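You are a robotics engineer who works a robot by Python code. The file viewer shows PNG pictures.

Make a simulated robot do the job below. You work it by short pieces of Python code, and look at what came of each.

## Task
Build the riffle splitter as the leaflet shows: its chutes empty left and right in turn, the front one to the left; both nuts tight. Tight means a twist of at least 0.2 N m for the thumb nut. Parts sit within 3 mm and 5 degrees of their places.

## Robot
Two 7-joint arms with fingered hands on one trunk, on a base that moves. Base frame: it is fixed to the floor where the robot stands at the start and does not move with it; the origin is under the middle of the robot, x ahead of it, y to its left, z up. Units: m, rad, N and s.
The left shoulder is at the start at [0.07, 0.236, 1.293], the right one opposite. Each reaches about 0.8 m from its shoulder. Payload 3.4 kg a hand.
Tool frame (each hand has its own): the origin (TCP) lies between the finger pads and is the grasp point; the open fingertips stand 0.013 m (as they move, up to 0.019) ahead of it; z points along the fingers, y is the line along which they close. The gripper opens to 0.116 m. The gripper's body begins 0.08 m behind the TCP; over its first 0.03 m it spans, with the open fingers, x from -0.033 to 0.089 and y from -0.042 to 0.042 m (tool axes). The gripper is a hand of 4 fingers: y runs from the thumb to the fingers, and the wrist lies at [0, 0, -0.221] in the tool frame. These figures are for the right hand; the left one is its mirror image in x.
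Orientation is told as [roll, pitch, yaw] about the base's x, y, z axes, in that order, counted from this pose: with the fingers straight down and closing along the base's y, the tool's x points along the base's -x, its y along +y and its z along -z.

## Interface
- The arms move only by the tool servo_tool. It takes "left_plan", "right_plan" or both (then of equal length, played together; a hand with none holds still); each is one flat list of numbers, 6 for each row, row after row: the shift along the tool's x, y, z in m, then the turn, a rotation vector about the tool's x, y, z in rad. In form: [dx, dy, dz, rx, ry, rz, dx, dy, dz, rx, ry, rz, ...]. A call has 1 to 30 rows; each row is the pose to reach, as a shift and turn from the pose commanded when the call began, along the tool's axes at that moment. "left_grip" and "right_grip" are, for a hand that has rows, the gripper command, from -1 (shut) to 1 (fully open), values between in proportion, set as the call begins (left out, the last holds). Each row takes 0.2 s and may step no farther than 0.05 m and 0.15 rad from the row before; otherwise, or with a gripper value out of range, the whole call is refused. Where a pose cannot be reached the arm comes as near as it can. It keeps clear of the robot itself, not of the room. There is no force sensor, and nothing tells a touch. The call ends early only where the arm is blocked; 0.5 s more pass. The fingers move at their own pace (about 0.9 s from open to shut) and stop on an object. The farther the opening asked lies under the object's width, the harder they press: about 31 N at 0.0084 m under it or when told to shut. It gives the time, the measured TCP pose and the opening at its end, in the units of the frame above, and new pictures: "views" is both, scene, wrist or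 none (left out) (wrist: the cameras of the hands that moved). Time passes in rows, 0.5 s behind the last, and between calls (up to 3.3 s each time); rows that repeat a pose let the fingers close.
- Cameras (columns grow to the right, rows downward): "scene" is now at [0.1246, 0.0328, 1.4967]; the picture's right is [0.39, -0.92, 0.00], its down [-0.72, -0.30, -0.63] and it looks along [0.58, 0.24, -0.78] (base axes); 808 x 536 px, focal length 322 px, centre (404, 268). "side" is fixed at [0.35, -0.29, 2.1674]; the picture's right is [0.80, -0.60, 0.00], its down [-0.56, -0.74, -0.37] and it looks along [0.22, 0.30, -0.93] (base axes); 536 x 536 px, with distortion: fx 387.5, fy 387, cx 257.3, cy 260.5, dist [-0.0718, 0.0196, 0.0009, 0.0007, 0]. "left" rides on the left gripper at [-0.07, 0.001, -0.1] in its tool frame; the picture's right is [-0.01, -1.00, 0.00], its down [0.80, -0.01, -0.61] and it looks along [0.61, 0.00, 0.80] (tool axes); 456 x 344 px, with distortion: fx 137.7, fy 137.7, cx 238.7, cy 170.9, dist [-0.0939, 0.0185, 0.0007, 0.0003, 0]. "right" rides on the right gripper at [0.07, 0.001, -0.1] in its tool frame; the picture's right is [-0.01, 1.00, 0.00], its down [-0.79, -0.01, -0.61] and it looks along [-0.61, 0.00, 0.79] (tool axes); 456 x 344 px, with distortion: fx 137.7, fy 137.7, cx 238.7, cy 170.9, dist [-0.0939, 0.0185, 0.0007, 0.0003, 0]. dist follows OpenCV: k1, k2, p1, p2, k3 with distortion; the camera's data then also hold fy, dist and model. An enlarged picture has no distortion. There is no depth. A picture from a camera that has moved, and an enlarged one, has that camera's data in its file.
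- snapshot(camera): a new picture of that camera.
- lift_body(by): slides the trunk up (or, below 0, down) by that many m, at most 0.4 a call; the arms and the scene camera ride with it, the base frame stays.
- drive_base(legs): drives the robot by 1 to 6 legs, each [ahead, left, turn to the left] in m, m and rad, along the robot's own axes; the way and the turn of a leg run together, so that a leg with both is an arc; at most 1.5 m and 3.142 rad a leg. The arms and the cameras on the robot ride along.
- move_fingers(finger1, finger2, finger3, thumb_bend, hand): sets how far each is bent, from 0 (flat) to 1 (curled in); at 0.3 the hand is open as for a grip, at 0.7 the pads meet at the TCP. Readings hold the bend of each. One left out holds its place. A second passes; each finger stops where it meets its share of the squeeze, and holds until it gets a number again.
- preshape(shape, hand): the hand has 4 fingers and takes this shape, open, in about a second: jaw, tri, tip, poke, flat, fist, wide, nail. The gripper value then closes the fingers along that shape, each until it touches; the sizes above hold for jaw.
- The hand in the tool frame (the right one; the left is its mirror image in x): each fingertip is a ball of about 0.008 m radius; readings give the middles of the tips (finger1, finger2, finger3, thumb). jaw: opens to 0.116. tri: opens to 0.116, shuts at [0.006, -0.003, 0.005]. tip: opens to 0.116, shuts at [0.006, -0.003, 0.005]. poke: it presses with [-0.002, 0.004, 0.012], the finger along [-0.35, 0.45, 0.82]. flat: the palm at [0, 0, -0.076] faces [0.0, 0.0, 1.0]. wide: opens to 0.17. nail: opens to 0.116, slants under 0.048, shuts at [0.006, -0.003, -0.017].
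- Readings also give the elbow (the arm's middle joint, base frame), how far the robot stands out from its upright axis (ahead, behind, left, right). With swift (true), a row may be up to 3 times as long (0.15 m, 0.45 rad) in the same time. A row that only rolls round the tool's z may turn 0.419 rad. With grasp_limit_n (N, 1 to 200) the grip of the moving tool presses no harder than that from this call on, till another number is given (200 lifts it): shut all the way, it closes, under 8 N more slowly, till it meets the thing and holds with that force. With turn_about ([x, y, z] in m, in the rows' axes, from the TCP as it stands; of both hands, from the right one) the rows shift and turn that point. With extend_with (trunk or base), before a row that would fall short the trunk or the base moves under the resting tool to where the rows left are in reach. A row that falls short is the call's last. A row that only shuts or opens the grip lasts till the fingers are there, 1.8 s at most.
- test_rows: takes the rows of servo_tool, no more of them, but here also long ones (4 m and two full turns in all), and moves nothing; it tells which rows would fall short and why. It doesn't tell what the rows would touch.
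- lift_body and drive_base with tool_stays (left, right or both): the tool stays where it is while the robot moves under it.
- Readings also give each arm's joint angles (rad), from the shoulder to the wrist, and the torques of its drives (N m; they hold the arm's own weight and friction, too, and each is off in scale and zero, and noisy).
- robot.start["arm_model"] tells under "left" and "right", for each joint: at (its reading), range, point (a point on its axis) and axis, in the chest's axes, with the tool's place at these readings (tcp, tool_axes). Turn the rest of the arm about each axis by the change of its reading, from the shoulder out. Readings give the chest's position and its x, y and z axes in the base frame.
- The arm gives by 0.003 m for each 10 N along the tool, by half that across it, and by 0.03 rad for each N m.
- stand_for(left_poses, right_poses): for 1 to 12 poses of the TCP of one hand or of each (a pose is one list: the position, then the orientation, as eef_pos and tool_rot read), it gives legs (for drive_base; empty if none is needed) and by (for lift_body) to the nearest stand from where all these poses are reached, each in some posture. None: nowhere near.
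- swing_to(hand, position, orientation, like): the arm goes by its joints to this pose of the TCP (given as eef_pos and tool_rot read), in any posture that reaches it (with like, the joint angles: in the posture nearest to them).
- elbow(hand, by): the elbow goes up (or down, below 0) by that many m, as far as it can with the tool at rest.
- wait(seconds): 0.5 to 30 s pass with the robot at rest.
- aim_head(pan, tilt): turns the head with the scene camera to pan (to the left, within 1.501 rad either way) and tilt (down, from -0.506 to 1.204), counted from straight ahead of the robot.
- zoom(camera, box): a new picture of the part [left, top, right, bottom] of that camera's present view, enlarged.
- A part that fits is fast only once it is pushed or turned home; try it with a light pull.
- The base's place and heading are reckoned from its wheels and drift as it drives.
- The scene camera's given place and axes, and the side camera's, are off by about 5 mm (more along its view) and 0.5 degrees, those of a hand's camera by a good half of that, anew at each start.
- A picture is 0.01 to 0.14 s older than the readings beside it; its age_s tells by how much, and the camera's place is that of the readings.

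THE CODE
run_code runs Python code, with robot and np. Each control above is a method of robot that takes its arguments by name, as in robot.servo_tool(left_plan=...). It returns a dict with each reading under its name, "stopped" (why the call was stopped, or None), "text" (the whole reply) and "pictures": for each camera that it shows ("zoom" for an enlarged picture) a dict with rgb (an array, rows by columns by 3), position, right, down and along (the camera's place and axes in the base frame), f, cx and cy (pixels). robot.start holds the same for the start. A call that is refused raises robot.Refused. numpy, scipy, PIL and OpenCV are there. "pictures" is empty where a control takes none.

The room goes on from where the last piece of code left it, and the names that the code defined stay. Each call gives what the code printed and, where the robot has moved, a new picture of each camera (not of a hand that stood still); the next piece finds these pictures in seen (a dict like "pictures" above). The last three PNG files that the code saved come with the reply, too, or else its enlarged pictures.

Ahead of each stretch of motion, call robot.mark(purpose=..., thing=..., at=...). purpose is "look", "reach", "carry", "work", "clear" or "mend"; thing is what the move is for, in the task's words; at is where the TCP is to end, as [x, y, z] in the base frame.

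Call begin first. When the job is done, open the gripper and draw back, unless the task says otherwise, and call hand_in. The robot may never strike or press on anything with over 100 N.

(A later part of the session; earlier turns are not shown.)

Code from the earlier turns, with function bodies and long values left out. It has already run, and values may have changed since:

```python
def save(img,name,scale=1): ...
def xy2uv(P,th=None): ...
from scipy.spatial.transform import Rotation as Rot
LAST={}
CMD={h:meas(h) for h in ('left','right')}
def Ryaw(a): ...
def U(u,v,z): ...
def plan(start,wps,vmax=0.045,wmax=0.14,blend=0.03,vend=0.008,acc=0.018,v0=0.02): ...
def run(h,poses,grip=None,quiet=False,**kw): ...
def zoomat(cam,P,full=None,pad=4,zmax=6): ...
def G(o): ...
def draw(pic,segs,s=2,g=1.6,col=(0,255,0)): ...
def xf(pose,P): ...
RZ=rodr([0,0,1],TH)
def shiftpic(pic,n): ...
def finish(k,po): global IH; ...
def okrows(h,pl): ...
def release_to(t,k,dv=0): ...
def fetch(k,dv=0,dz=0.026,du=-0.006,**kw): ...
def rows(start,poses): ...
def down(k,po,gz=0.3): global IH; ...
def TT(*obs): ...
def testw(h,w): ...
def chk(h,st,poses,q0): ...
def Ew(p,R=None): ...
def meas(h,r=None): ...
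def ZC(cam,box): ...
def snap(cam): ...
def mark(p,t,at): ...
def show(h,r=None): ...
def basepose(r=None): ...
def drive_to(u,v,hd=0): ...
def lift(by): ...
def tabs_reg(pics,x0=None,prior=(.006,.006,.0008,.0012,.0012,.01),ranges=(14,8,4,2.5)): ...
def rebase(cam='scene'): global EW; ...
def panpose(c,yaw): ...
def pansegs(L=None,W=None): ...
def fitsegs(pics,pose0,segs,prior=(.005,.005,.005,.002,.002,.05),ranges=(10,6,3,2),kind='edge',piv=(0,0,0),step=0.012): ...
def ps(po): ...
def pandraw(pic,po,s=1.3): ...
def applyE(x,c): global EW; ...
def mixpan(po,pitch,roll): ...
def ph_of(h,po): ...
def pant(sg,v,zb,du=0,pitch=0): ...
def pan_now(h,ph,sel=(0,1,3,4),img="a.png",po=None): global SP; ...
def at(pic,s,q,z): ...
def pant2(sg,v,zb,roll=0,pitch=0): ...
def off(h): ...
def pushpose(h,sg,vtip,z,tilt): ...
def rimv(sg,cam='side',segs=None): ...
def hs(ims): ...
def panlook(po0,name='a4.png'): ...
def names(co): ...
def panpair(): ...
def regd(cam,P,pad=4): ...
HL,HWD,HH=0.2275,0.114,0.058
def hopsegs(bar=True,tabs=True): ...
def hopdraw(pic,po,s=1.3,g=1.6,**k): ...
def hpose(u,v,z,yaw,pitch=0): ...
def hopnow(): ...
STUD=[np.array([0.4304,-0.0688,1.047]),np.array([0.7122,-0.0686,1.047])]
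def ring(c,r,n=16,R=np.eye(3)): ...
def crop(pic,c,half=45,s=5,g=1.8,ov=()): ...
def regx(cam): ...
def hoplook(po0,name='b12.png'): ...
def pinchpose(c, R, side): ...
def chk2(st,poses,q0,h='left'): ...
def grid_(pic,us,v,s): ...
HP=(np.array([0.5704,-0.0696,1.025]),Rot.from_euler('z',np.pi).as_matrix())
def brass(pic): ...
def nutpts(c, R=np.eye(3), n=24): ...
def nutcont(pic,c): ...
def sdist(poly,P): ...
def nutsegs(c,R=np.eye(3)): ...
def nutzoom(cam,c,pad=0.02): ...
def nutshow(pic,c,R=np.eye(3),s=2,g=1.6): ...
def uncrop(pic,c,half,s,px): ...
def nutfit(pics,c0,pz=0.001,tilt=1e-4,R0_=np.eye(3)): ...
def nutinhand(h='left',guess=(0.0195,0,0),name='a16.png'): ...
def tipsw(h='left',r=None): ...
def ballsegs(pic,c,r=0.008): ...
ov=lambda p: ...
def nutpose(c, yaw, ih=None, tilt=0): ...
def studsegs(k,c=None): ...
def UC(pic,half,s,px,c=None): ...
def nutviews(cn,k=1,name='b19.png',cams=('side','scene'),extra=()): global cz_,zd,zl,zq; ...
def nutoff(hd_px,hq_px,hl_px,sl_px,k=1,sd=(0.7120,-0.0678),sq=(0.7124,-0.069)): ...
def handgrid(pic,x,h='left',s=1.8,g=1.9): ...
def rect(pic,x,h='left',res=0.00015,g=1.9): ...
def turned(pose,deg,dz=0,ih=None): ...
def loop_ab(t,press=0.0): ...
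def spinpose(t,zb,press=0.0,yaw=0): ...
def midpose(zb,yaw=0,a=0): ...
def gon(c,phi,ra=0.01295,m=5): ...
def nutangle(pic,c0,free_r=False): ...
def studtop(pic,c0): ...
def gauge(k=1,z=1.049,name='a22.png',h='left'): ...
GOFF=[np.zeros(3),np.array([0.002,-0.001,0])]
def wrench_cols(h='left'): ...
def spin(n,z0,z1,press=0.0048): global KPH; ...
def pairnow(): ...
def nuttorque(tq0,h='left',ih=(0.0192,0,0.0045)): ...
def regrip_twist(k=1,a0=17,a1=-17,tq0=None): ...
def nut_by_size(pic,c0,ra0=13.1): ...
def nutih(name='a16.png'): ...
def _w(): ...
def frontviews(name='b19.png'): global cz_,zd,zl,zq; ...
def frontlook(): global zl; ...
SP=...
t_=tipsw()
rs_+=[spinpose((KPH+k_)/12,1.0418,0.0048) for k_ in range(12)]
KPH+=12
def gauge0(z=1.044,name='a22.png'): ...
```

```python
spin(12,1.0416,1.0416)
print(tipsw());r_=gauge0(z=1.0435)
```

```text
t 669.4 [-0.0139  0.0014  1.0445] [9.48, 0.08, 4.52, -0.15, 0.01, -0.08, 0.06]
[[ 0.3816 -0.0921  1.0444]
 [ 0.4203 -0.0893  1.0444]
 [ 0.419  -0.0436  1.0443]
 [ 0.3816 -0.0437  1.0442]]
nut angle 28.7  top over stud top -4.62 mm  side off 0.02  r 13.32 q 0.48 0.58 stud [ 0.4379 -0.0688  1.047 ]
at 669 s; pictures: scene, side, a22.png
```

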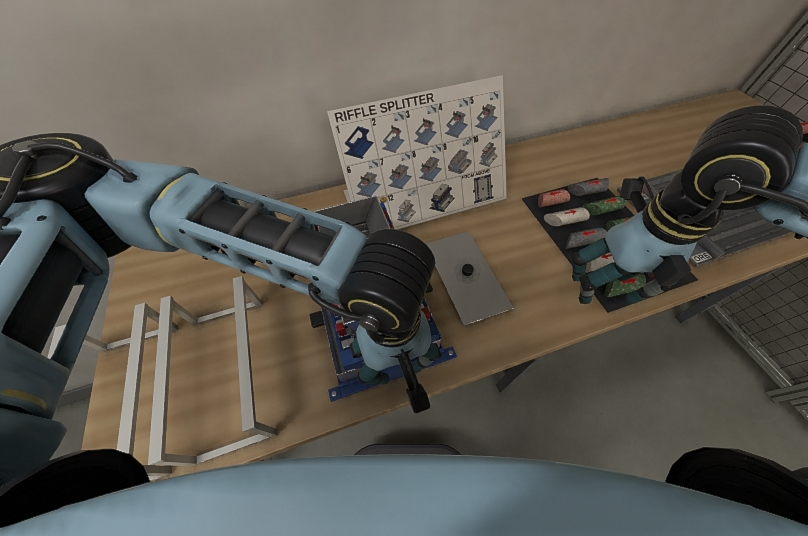

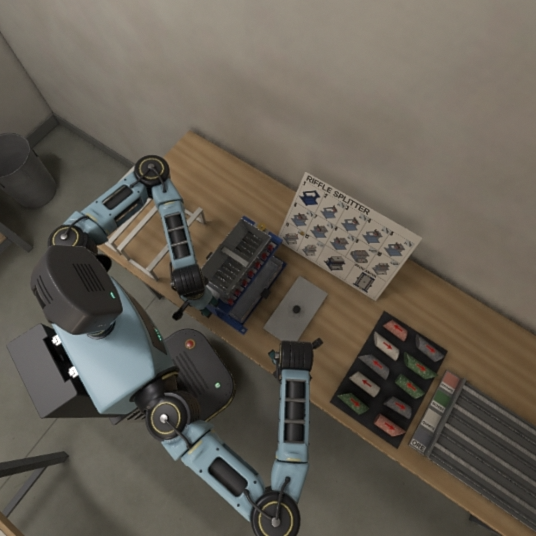

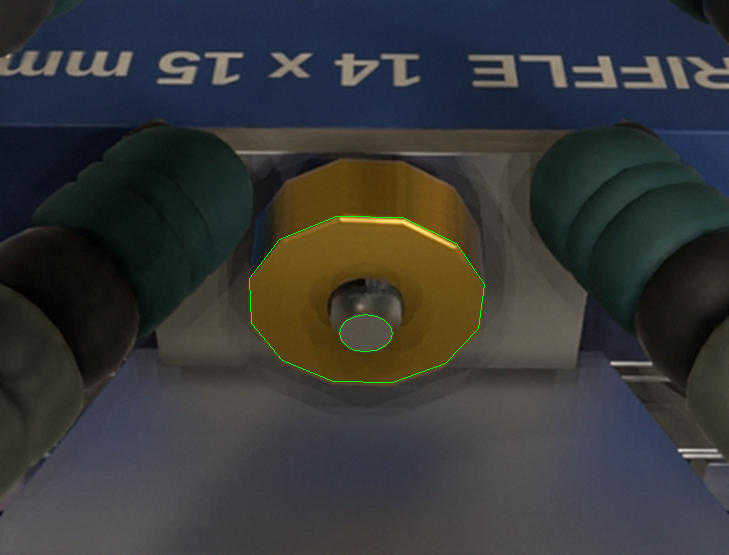

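```python
ZP=1.0405
run('left',[midpose(z_,y_,a_) for z_,y_,a_ in ((1.0412,2,0.012),(1.0408,7,0.007),(ZP,12,0.0025),(ZP,15.5,0.0004),(ZP,16,0))])
t_=tipsw();print((t_[1]+t_[2])/2,LAST['left_joint torques']);TQ0=np.array(LAST['left_joint torques'])
i0_=gauge0(1.0435,None)[2]
c0_=CMD['left']
run('left',[c0_]*7+[turned(c0_,-a_,ih=SP['pair']) for a_ in(4,10,17,23,29,33)],grip=-1)
print(LAST['left_joint torques'],nuttorque(TQ0,ih=SP['pair']),LAST['left_fingertips']);t_=tipsw();print((t_[1]+t_[2])/2)
save(hs([i0_,gauge0(1.0435,None)[2]]),'a22.png')
```

```text
left t 670.9 uvz [ 0.4152 -0.0729  1.0458] rot [-0.005  0.007 -2.862] err mm [-1.9 -0.   1.6] rerr [ 0.008 -0.003  0.   ] open 0.0322 q [ 1.5   0.38 -1.68  2.23 -1.7   1.52 -2.25] chestz 1.3106
[ 0.433  -0.0677  1.0411] [9.62, -0.13, 4.92, -0.18, 0.14, -0.07, 0.12]
nut angle 25.5  top over stud top -4.62 mm  side off 0.02  r 13.23 q 0.48 0.63 stud [ 0.4361 -0.0685  1.047 ]
left t 675.6 uvz [ 0.415  -0.063   1.0452] rot [-0.005  0.     2.855] err mm [-2.2 -1.   1. ] rerr [0.005 0.    0.01 ] open 0.0052 q [ 1.52  0.42 -1.7   2.27 -1.7   1.49 -2.81] chestz 1.3106
[10.19, 1.08, 4.76, 0.06, -0.01, 0.52, -0.1] [ 1.06  2.56  1.33 -0.27] [[-0.0185, 0.0056, 0.0043], [0.0189, 0.0178, 0.0036], [0.0185, -0.0159, 0.0043], [-0.0198, -0.0028, 0.0022]]
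[ 0.4327 -0.0692  1.0412]
nut angle 27.8  top over stud top -4.52 mm  side off 0.26  r 13.52 q 0.35 0.59 stud [ 0.4362 -0.07    1.047 ]
at 676 s; pictures: scene, left, side, a22.png
```

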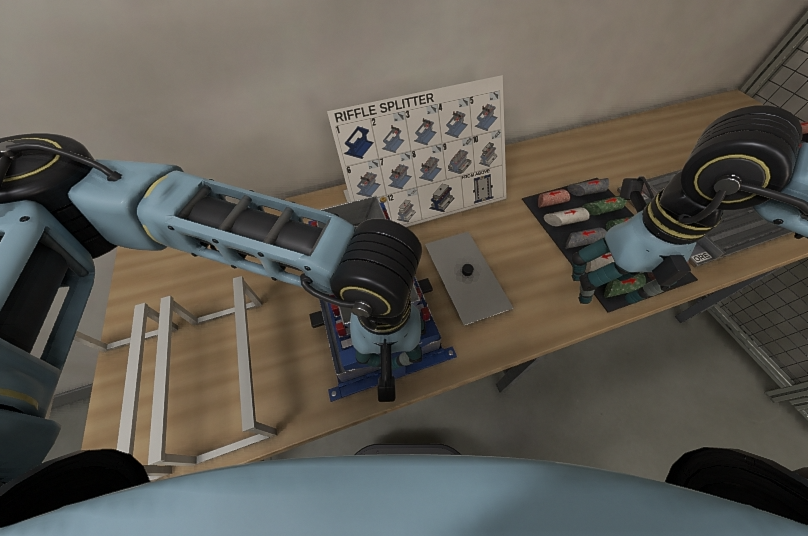

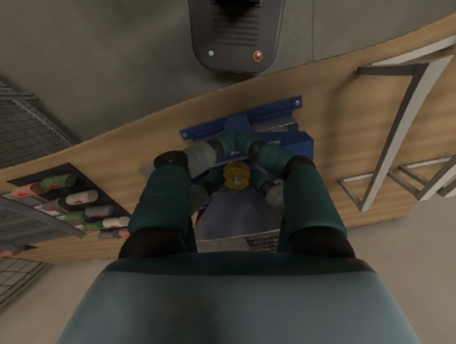

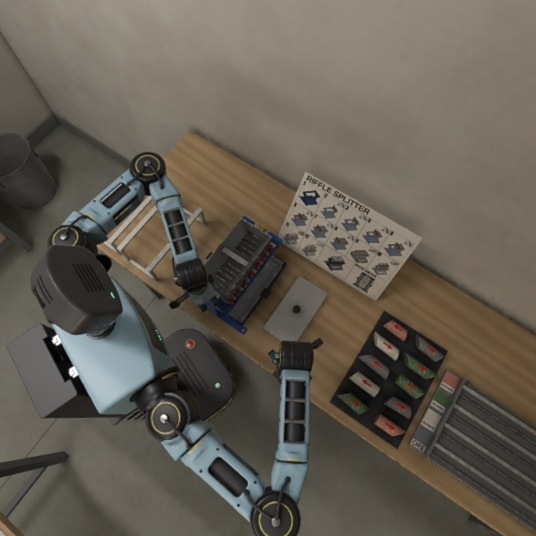

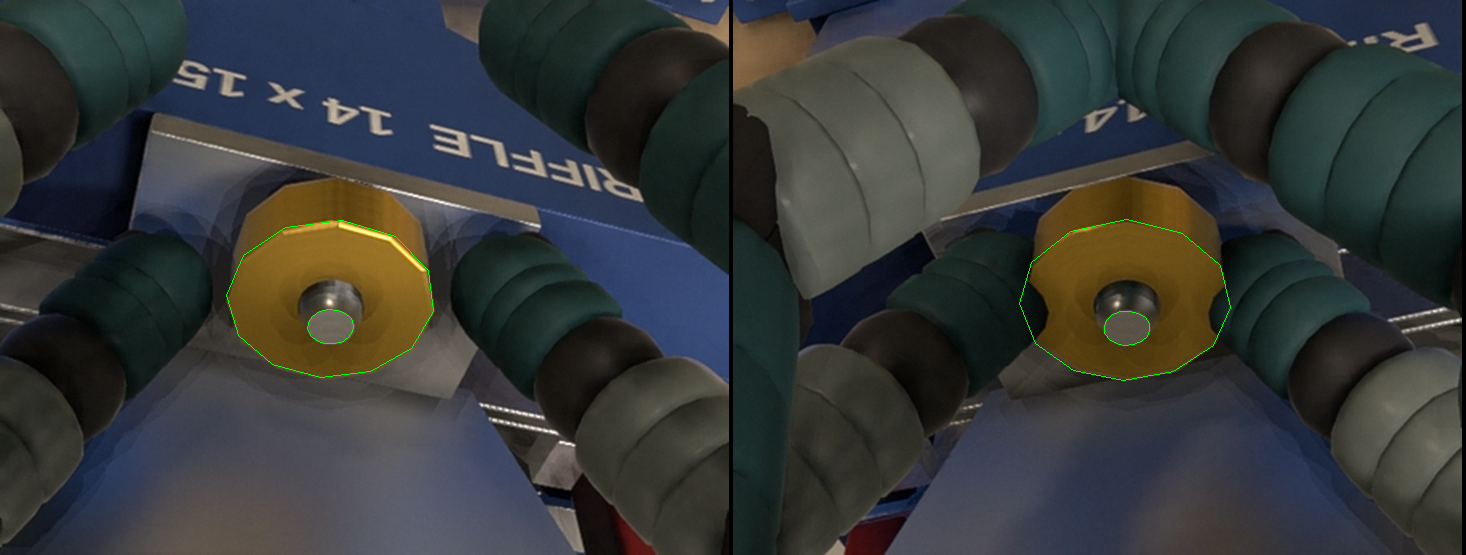

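```python
ZP=1.0400
run('left',[CMD['left']]*3+[midpose(ZP,a_) for a_ in (-12,-4,4,10,12)],grip=G(0.034),quiet=True)
t_=tipsw();print('free',(t_[1]+t_[2])/2,LAST['left_joint torques']);TQ0=np.array(LAST['left_joint torques']);i0_=gauge0(1.0435,None)[2]
c0_=CMD['left']
run('left',[c0_]*7+[turned(c0_,-a_,ih=SP['pair']) for a_ in(4,10,16,21,25)],grip=-1)
print(LAST['left_joint torques'],nuttorque(TQ0,ih=SP['pair']),LAST['left_fingertips']);t_=tipsw();print((t_[1]+t_[2])/2)
save(hs([i0_,gauge0(1.0435,None)[2]]),'a22.png')
```

```text
free [ 0.4349 -0.0698  1.0397] [9.91, 0.21, 4.63, -0.24, 0.07, 0.06, 0.14]
nut angle 2.7  top over stud top -4.58 mm  side off 0.05  r 13.50 q 0.47 0.60 stud [ 0.4366 -0.0674  1.047 ]
left t 682.7 uvz [ 0.4171 -0.0663  1.0439] rot [0.    0.005 2.929] err mm [ 0.2 -3.   0.2] rerr [ 0.    -0.005  0.014] open 0.006 q [ 1.54  0.41 -1.7   2.26 -1.7   1.48 -2.74] chestz 1.3103
[9.29, -0.09, 4.0, 1.87, 1.14, -0.04, -0.12] [-4.86  1.25  1.48 -0.29] [[-0.019, 0.006, 0.0043], [0.0197, 0.0163, 0.0046], [0.018, -0.0178, 0.0044], [-0.019, -0.0034, 0.0041]]
[ 0.4357 -0.0696  1.0395]
nut angle 25.9  top over stud top -4.44 mm  side off 0.05  r 13.35 q 0.36 0.62 stud [ 0.4363 -0.0689  1.047 ]
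at 684 s; pictures: scene, left, side, a22.png
```

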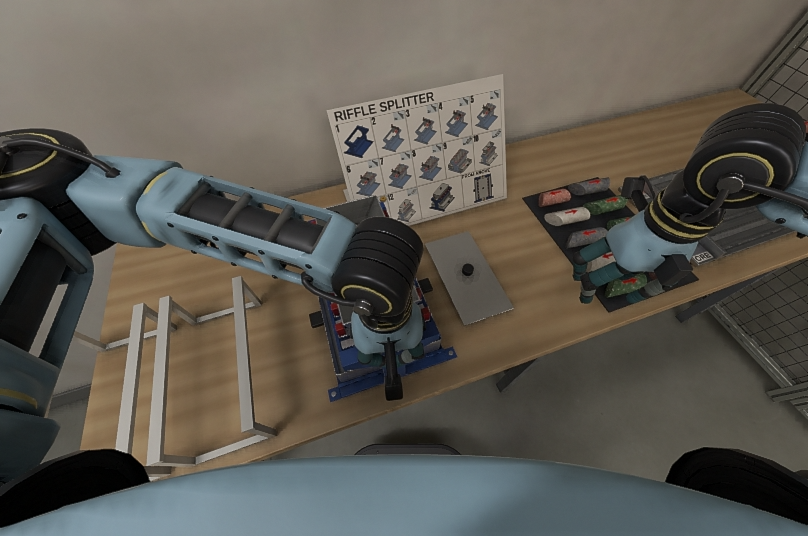

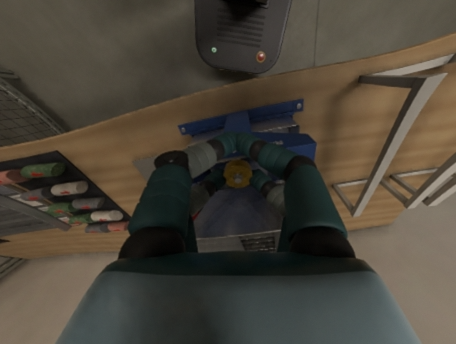

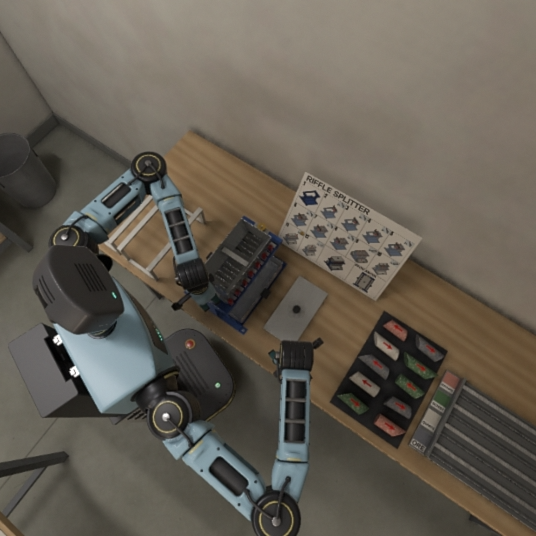

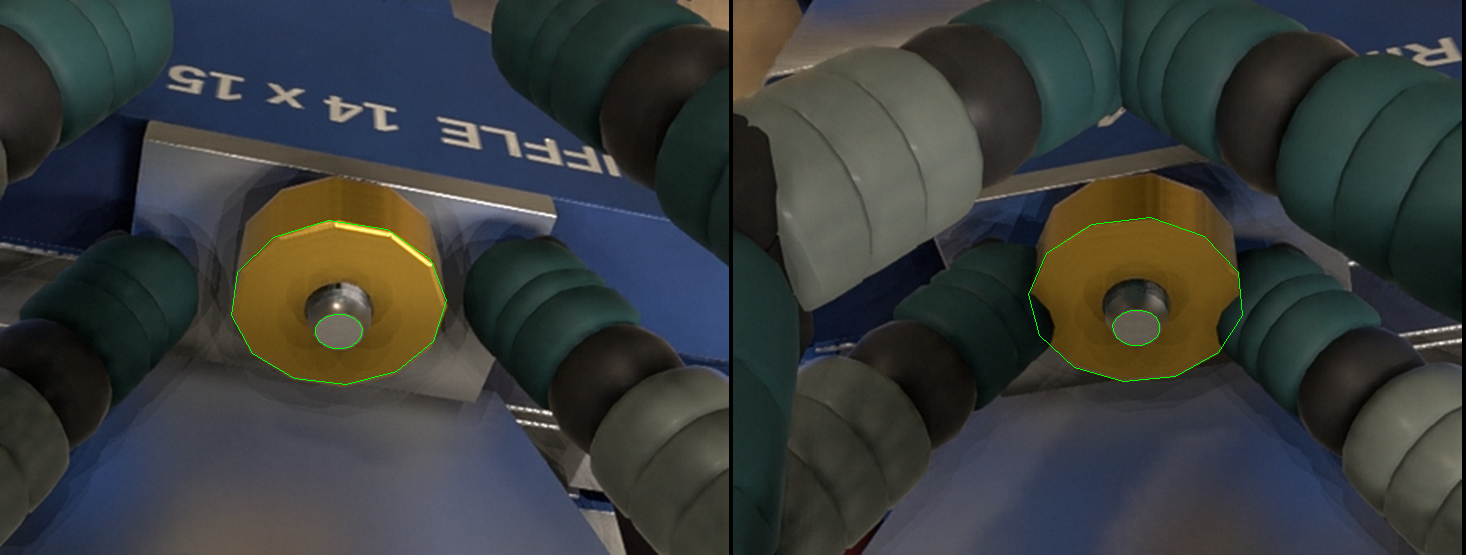

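```python
ZP=1.0402
SP['o']=RZ@np.array([0.001,0.0016,-0.001])
run('left',[CMD['left']]*3+[midpose(ZP,a_) for a_ in (-9,-1,7,13,17)],grip=G(0.034),quiet=True)
t_=tipsw();print('free',(t_[1]+t_[2])/2,LAST['left_joint torques']);TQ0=np.array(LAST['left_joint torques']);i0_=gauge0(1.0435,None)[2]
c0_=CMD['left']
run('left',[c0_]*7+[turned(c0_,-a_,ih=SP['pair']) for a_ in(5,12,19,26,31,34)],grip=-1,grasp_limit_n=200)
print(LAST['left_joint torques'],nuttorque(TQ0,ih=SP['pair']),LAST['left_fingertips']);t_=tipsw();print((t_[1]+t_[2])/2)
save(hs([i0_,gauge0(1.0435,None)[2]]),'a22.png')
```

```text
free [ 0.4328 -0.0673  1.04  ] [9.2, 0.03, 4.44, -0.32, 0.12, -0.01, 0.12]
nut angle 27.5  top over stud top -4.64 mm  side off 0.02  r 13.26 q 0.47 0.59 stud [ 0.4365 -0.0669  1.047 ]
left t 696.7 uvz [ 0.4159 -0.0633  1.0448] rot [-0.005  0.005  2.861] err mm [-0.3 -1.7  0.9] rerr [ 0.005 -0.005  0.016] open 0.0085 q [ 1.54  0.42 -1.7   2.28 -1.69  1.48 -2.8 ] chestz 1.3091
[9.8, -1.45, 5.38, 1.5, 0.68, -0.43, -0.27] [-3.63 -0.92  5.03 -0.38] [[-0.0196, 0.0048, 0.0029], [0.0195, 0.019, 0.0042], [0.0187, -0.0157, 0.0041], [-0.0188, -0.0042, 0.0019]]
[ 0.4338 -0.0702  1.0407]
nut angle 26.2  top over stud top -4.35 mm  side off 0.19  r 13.32 q 0.36 0.59 stud [ 0.4369 -0.0696  1.047 ]
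at 698 s; pictures: scene, left, side, a22.png
```

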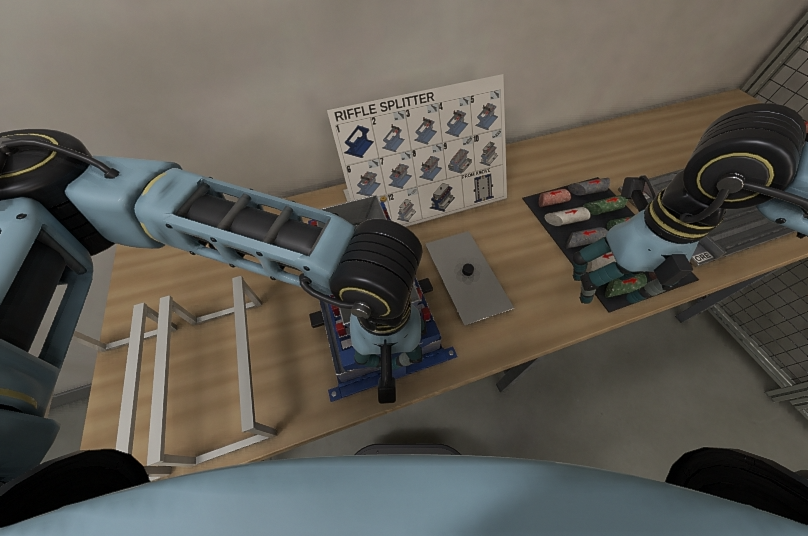

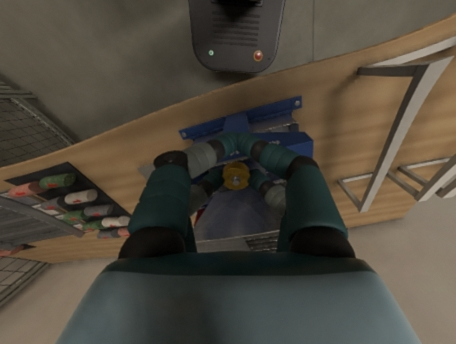

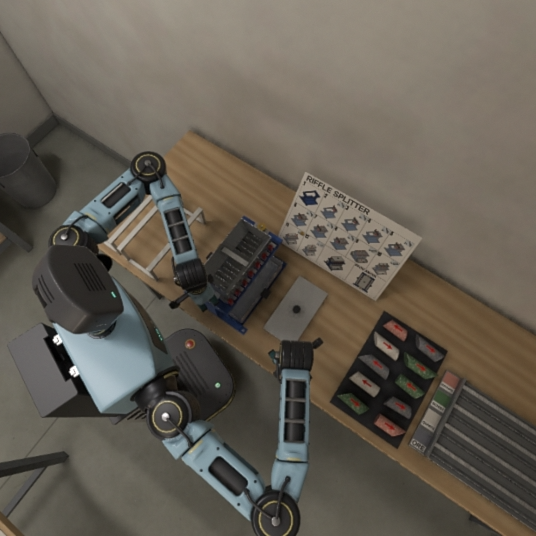

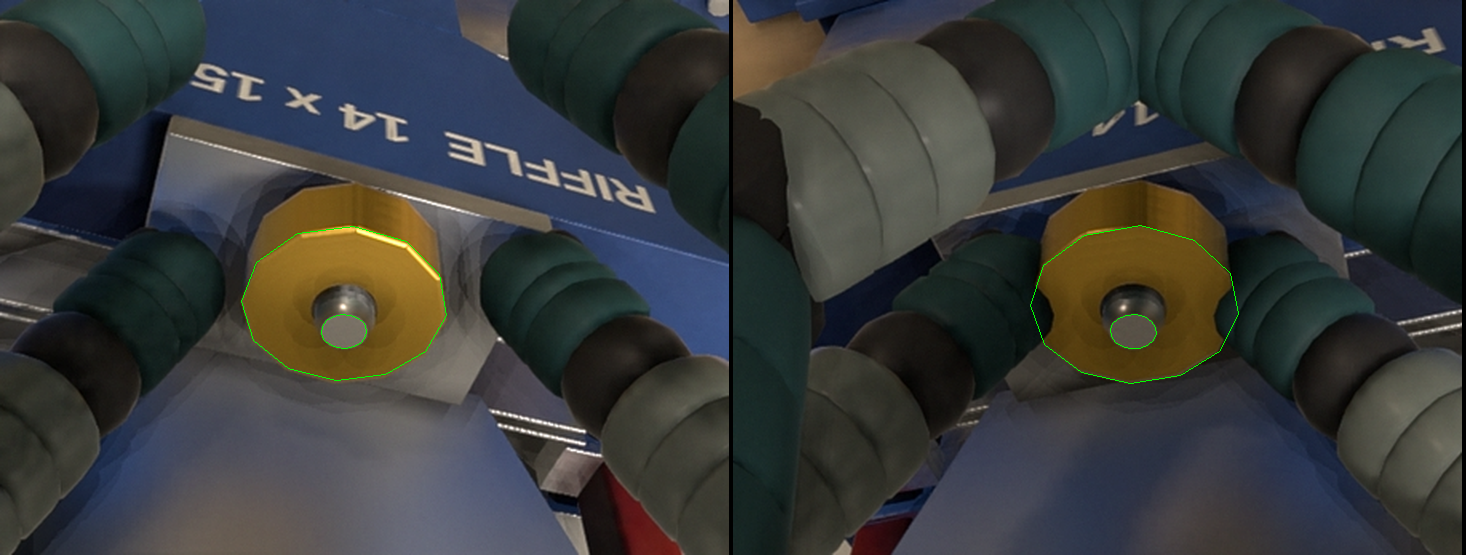

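```python
c0_=CMD['left'];p0_=xy2uv(c0_[0])
end_=(U(0.41,0.15,1.17),Ryaw(np.radians(-178)))
wps_=[(U(p0_[0]-0.004,p0_[1],1.075),Ryaw(np.radians(-194)),0.02),(U(0.40,p0_[1]+0.01,1.135),Ryaw(np.radians(-188))),end_]
ps_=plan(c0_,wps_,v0=0.006)
print(len(ps_))
```

```text
10
at 698 s; pictures: none, as the robot has not moved
```

```python
okrows('left',ps_)
mark('clear','front thumb nut',end_[0])
run('left',[c0_]*3+ps_,grip=G(0.037))
```

```text
Traceback (most recent call last):
  File "code185", line 2, in <module>
    okrows('left',ps_)
    ~~~~~~^^^^^^^^^^^^
  File "code54", line 5, in okrows
    assert t.startswith('every row'),t
           ~~~~~~~~~~~~^^^^^^^^^^^^^
AssertionError: left hand would fall short: row 6, 7, 8, 9, 10 (row 6: joint 4 at its end (1 is at the shoulder); short by 0.02 m and 0.017 rad; the last pose is in reach with the trunk moved by -0.15 m; with extend_with the robot looks for a place from which the rows are in reach)
left fingertips at the last pose, as now bent (base frame): [[0.321, 0.254, 1.169], [0.362, 0.254, 1.168], [0.349, 0.287, 1.168], [0.318, 0.262, 1.17]]
at 700 s; pictures: scene, side
```

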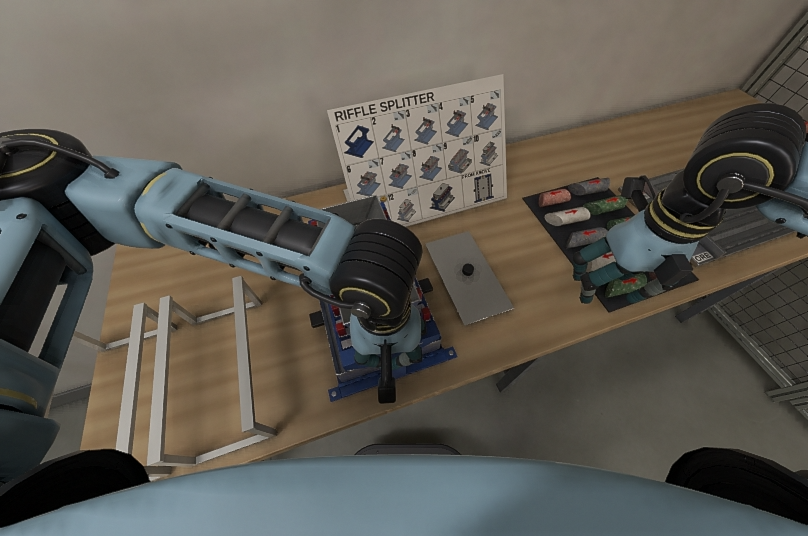

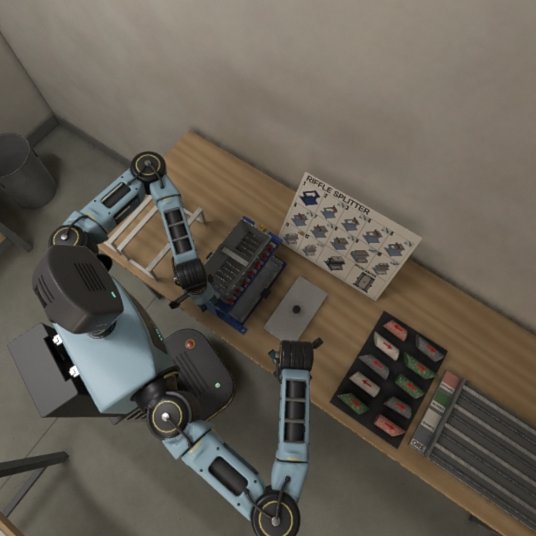

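```python
for e_ in ((0.54,0.19,1.115,-140),(0.57,0.19,1.115,-135),(0.58,0.20,1.10,-130)):
    end_=(U(*e_[:3]),Ryaw(np.radians(e_[3])))
    wps_=[(U(p0_[0]-0.004,p0_[1],1.075),Ryaw(np.radians(-194)),0.02),(U(0.412,p0_[1]+0.005,1.122),Ryaw(np.radians(-188))),(U(0.47,0.05,1.125),Ryaw(np.radians(-165))),end_]
    ps_=plan(c0_,wps_,v0=0.006)
    try: okrows('left',ps_);print('ok',e_,len(ps_));break
    except AssertionError as ex_: print(ex_);ps_=None
if ps_:
    mark('clear','front thumb nut',end_[0])
    run('left',[c0_]*3+ps_,grip=G(0.037))
```

```text
left hand would fall short: row 8, 9 (row 8: joint 4 at its end (1 is at the shoulder); short by 0.033 m and 0.087 rad; another posture of the arm reaches the last pose; with extend_with the robot looks for a place from which the rows are in reach)
left fingertips at the last pose, as now bent (base frame): [[0.442, 0.325, 1.114], [0.474, 0.35, 1.113], [0.444, 0.369, 1.113], [0.435, 0.33, 1.115]]
ok (0.57, 0.19, 1.115, -135) 11
left t 707.7 uvz [0.5682 0.1881 1.1188] rot [-0.003  0.    -2.35 ] err mm [-1.8 -1.9  3.8] rerr [0.001 0.003 0.006] open 0.0369 q [ 1.6   1.54 -1.48  2.35 -1.48  1.66 -2.79] chestz 1.3087
at 708 s; pictures: scene, left, side
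```

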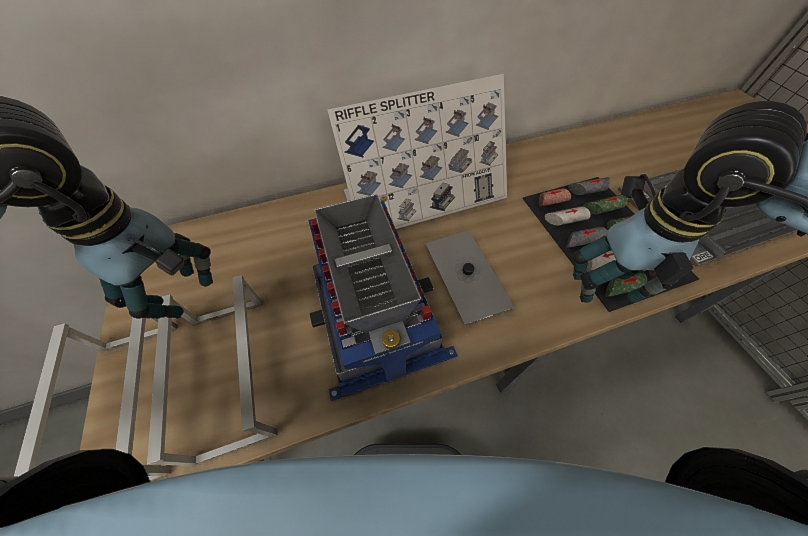

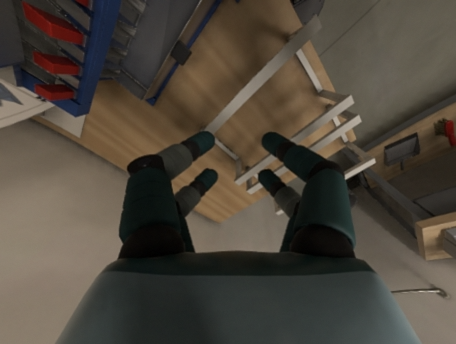

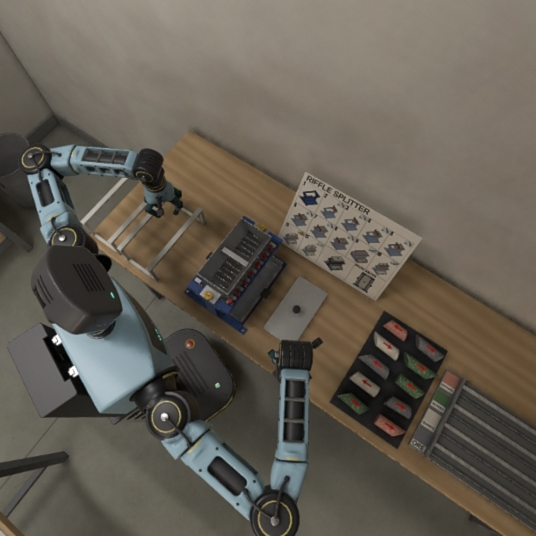

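```python
print(HP)
z1_=robot.zoom(camera='scene',box=[290,180,470,400])['pictures']['zoom']
z2_=robot.zoom(camera='scene',box=[415,220,525,335])['pictures']['zoom']
z3_=robot.zoom(camera='scene',box=[380,160,510,230])['pictures']['zoom']
save(np.clip(z1_['rgb']*1.4,0,255),'a1.png',1.8);save(np.clip(z2_['rgb']*1.4,0,255),'a2.png',1.6);save(np.clip(z3_['rgb']*1.3,0,255),'a3.png',1.8)
```

```text
(array([ 0.5704, -0.0696,  1.025 ]), array([[-1., -0.,  0.],
       [ 0., -1.,  0.],
       [ 0.,  0.,  1.]]))
at 708 s; pictures: a1.png, a2.png, a3.png
```

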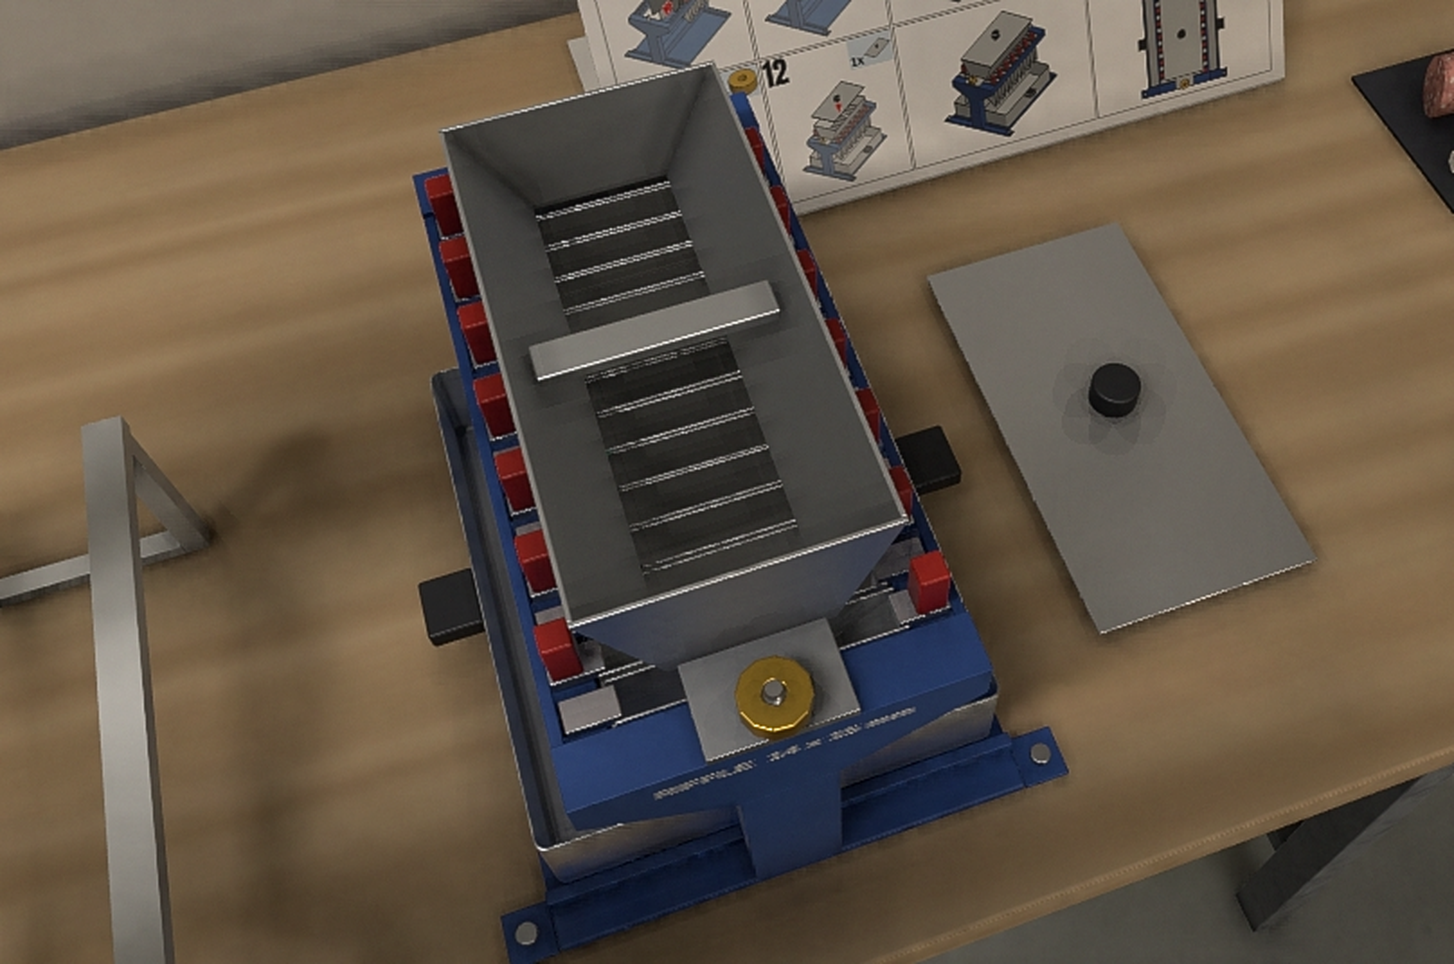

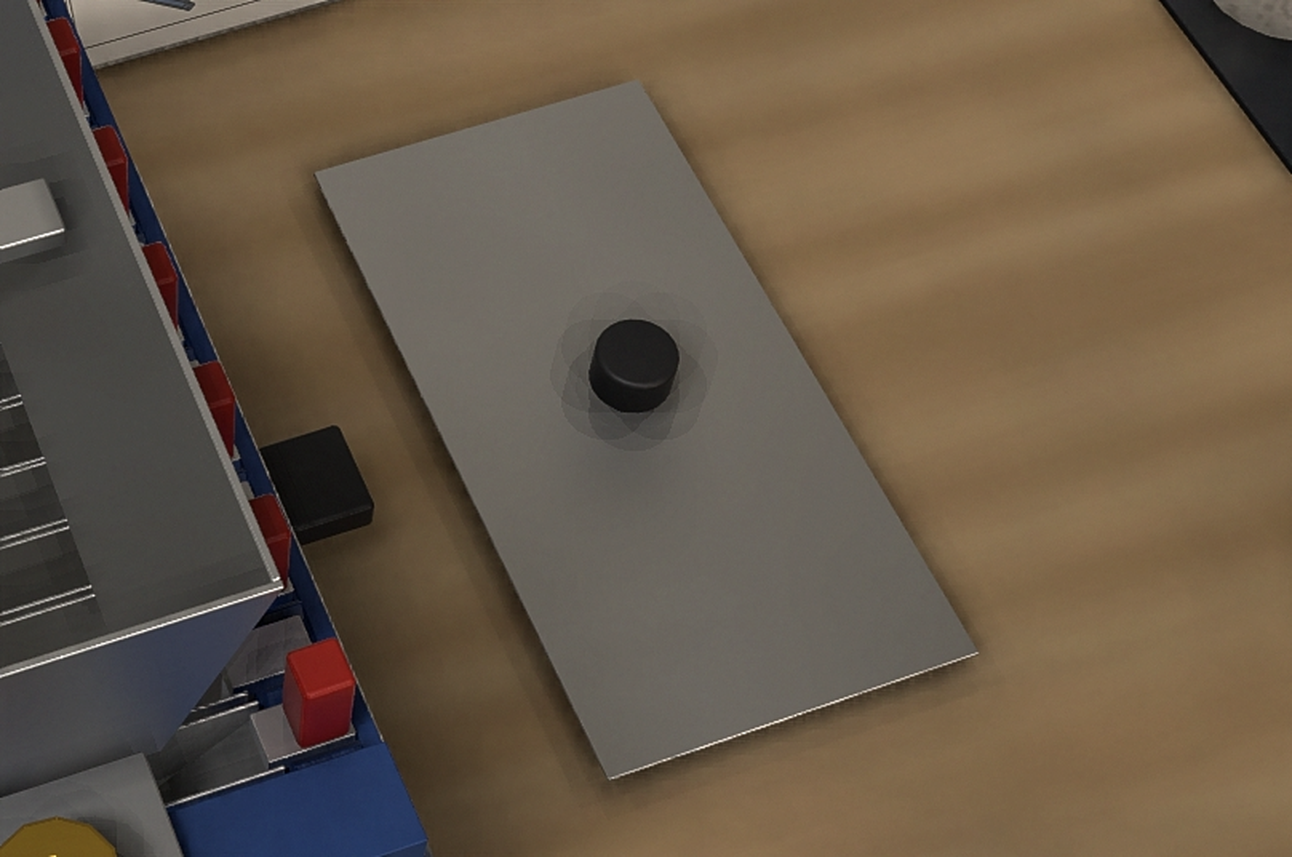

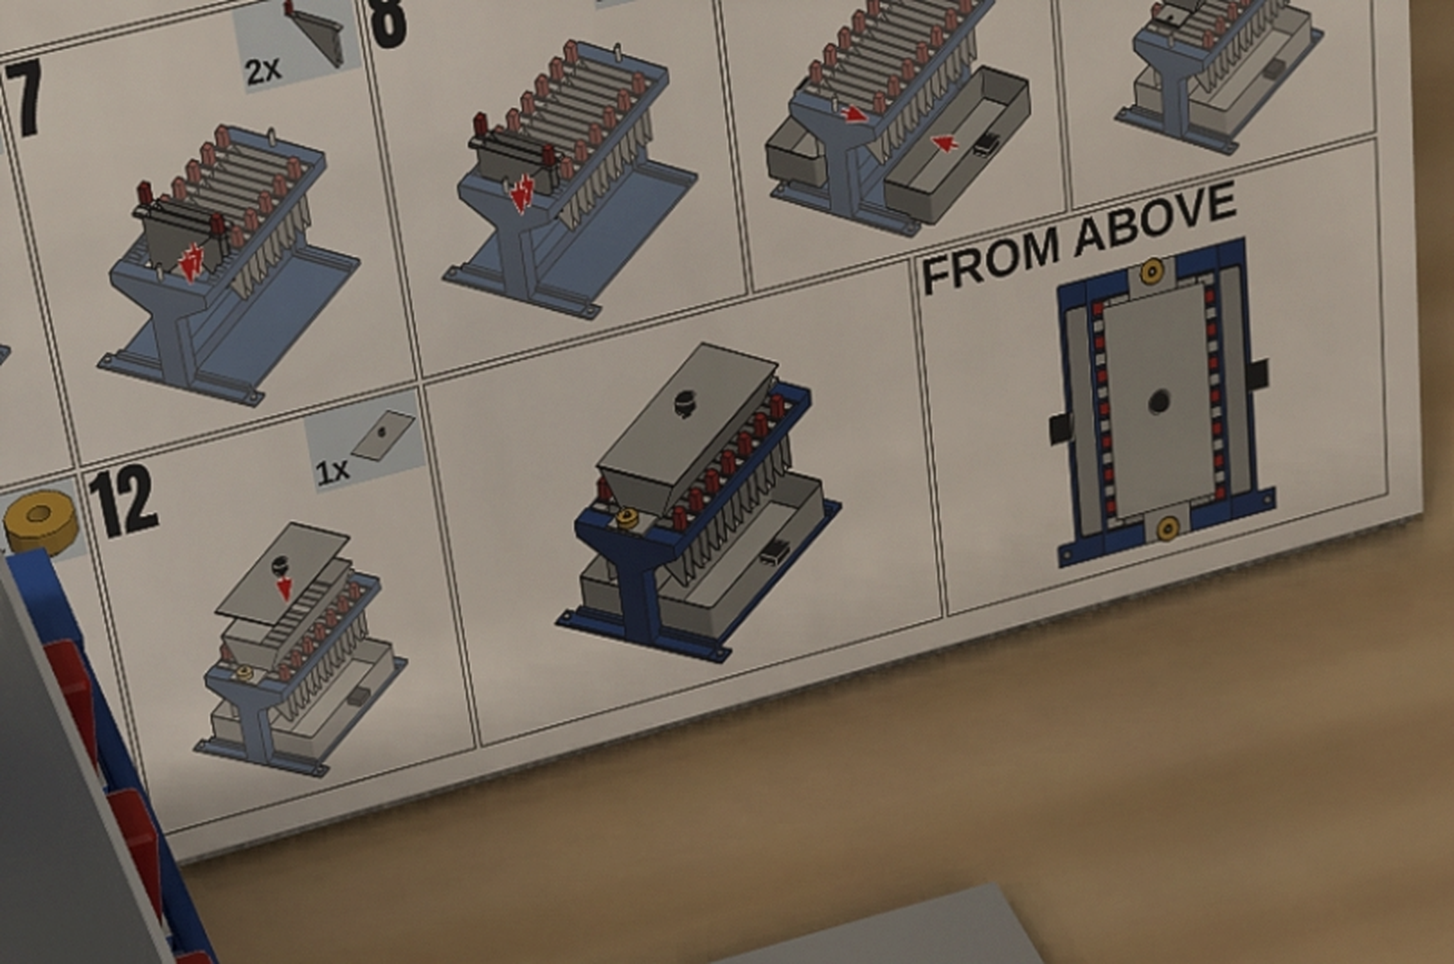

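```python
LL,LW=0.232,0.120
def lidsegs(e=0.004):
    L=LL/2;W=LW/2
    return [((-L+e,W,0),(L-e,W,0)),((-L+e,-W,0),(L-e,-W,0)),((L,-W+e,0),(L,W-e,0)),((-L,-W+e,0),(-L,W-e,0))]
def lidbox(po,m=0.01): return xf(po,[(a*(LL/2+m),b*(LW/2+m),c) for a in(1,-1) for b in(1,-1) for c in(-0.005,0.01)])
def liddraw(pic,po,s=1.3,g=1.5,extra=[]):
    return draw(pic,[tuple(xf(po,q)) for q in lidsegs(0)]+ring(xf(po,[0,0,KH])[0],0.013)+extra,s,g)
KH=0.0287
LP=(np.array([0.5937,-0.2998,0.8567]),np.eye(3))
REG={}
for cam_ in('scene','side'):
    fd_,x_,inf_=regx(cam_);REG[cam_]=x_;print(cam_,np.round(x_,4),inf_)
def rz(cam,P,pad=4): return shiftpic(zoomat(cam,P,None,pad),REG[cam])
pa_=rz('scene',lidbox(LP));pb_=rz('side',lidbox(LP))
for pics_ in([pa_],[pb_],[pa_,pb_]):
    po_,inf_=fitsegs(pics_,LP,lidsegs(),prior=(.005,.005,.002,.001,.001,.05),ranges=(10,6,3,2));print(po_[0].round(4),np.degrees(Rot.from_matrix(po_[1]).as_rotvec()).round(2),inf_)
LP=po_
save(hs([liddraw(pa_,LP,1.3),liddraw(pb_,LP,1.3)]),'a1.png')
hb_=xf(HP,[(a*0.125,b*0.065,c) for a in(1,-1) for b in(1,-1) for c in(0,0.06)])
ha_=rz('scene',hb_);hc_=rz('side',hb_)
for pics_ in([ha_],[hc_],[ha_,hc_]):
    po_,inf_=fitsegs(pics_,HP,hopsegs(tabs=False),prior=(.003,.003,.001,.002,.002,.02),ranges=(5,3,2));print(po_[0].round(4),np.degrees(Rot.from_matrix(po_[1]@HP[1].T).as_rotvec()).round(2),inf_)
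HP2=po_;print(HL,HWD,HH)
save(hs([hopdraw(ha_,HP2,1.3),hopdraw(hc_,HP2,1.3)]),'a2.png')
```

```text
scene [-0.0001 -0.0001 -0.001   0.0004  0.0002 -0.0001] {'tabs': 8, 'n': 221, 'inl': 0.78}
side [-0.0004 -0.0012  0.0011  0.0002 -0.0001 -0.0018] {'tabs': 7, 'n': 192, 'inl': 0.77}
[ 0.5916 -0.3002  0.8588] [ 0.02 -0.04  0.13] {'n': 54, 'inl': 1.0}
[ 0.5917 -0.3019  0.8606] [-0.   -0.01  0.13] {'n': 51, 'inl': 1.0}
[ 0.5928 -0.3015  0.8561] [-0.02 -0.4   0.19] {'n': 104, 'inl': 1.0}
[ 0.5651 -0.0683  1.0316] [-0.03  1.17 -0.05] {'n': 65, 'inl': 1.0}
[ 0.57  -0.069  1.025] [0.1  0.13 0.07] {'n': 59, 'inl': 1.0}
[ 0.5694 -0.0695  1.0264] [0.05 0.3  0.06] {'n': 125, 'inl': 1.0}
0.2275 0.114 0.058
at 708 s; pictures: a1.png, a2.png
```

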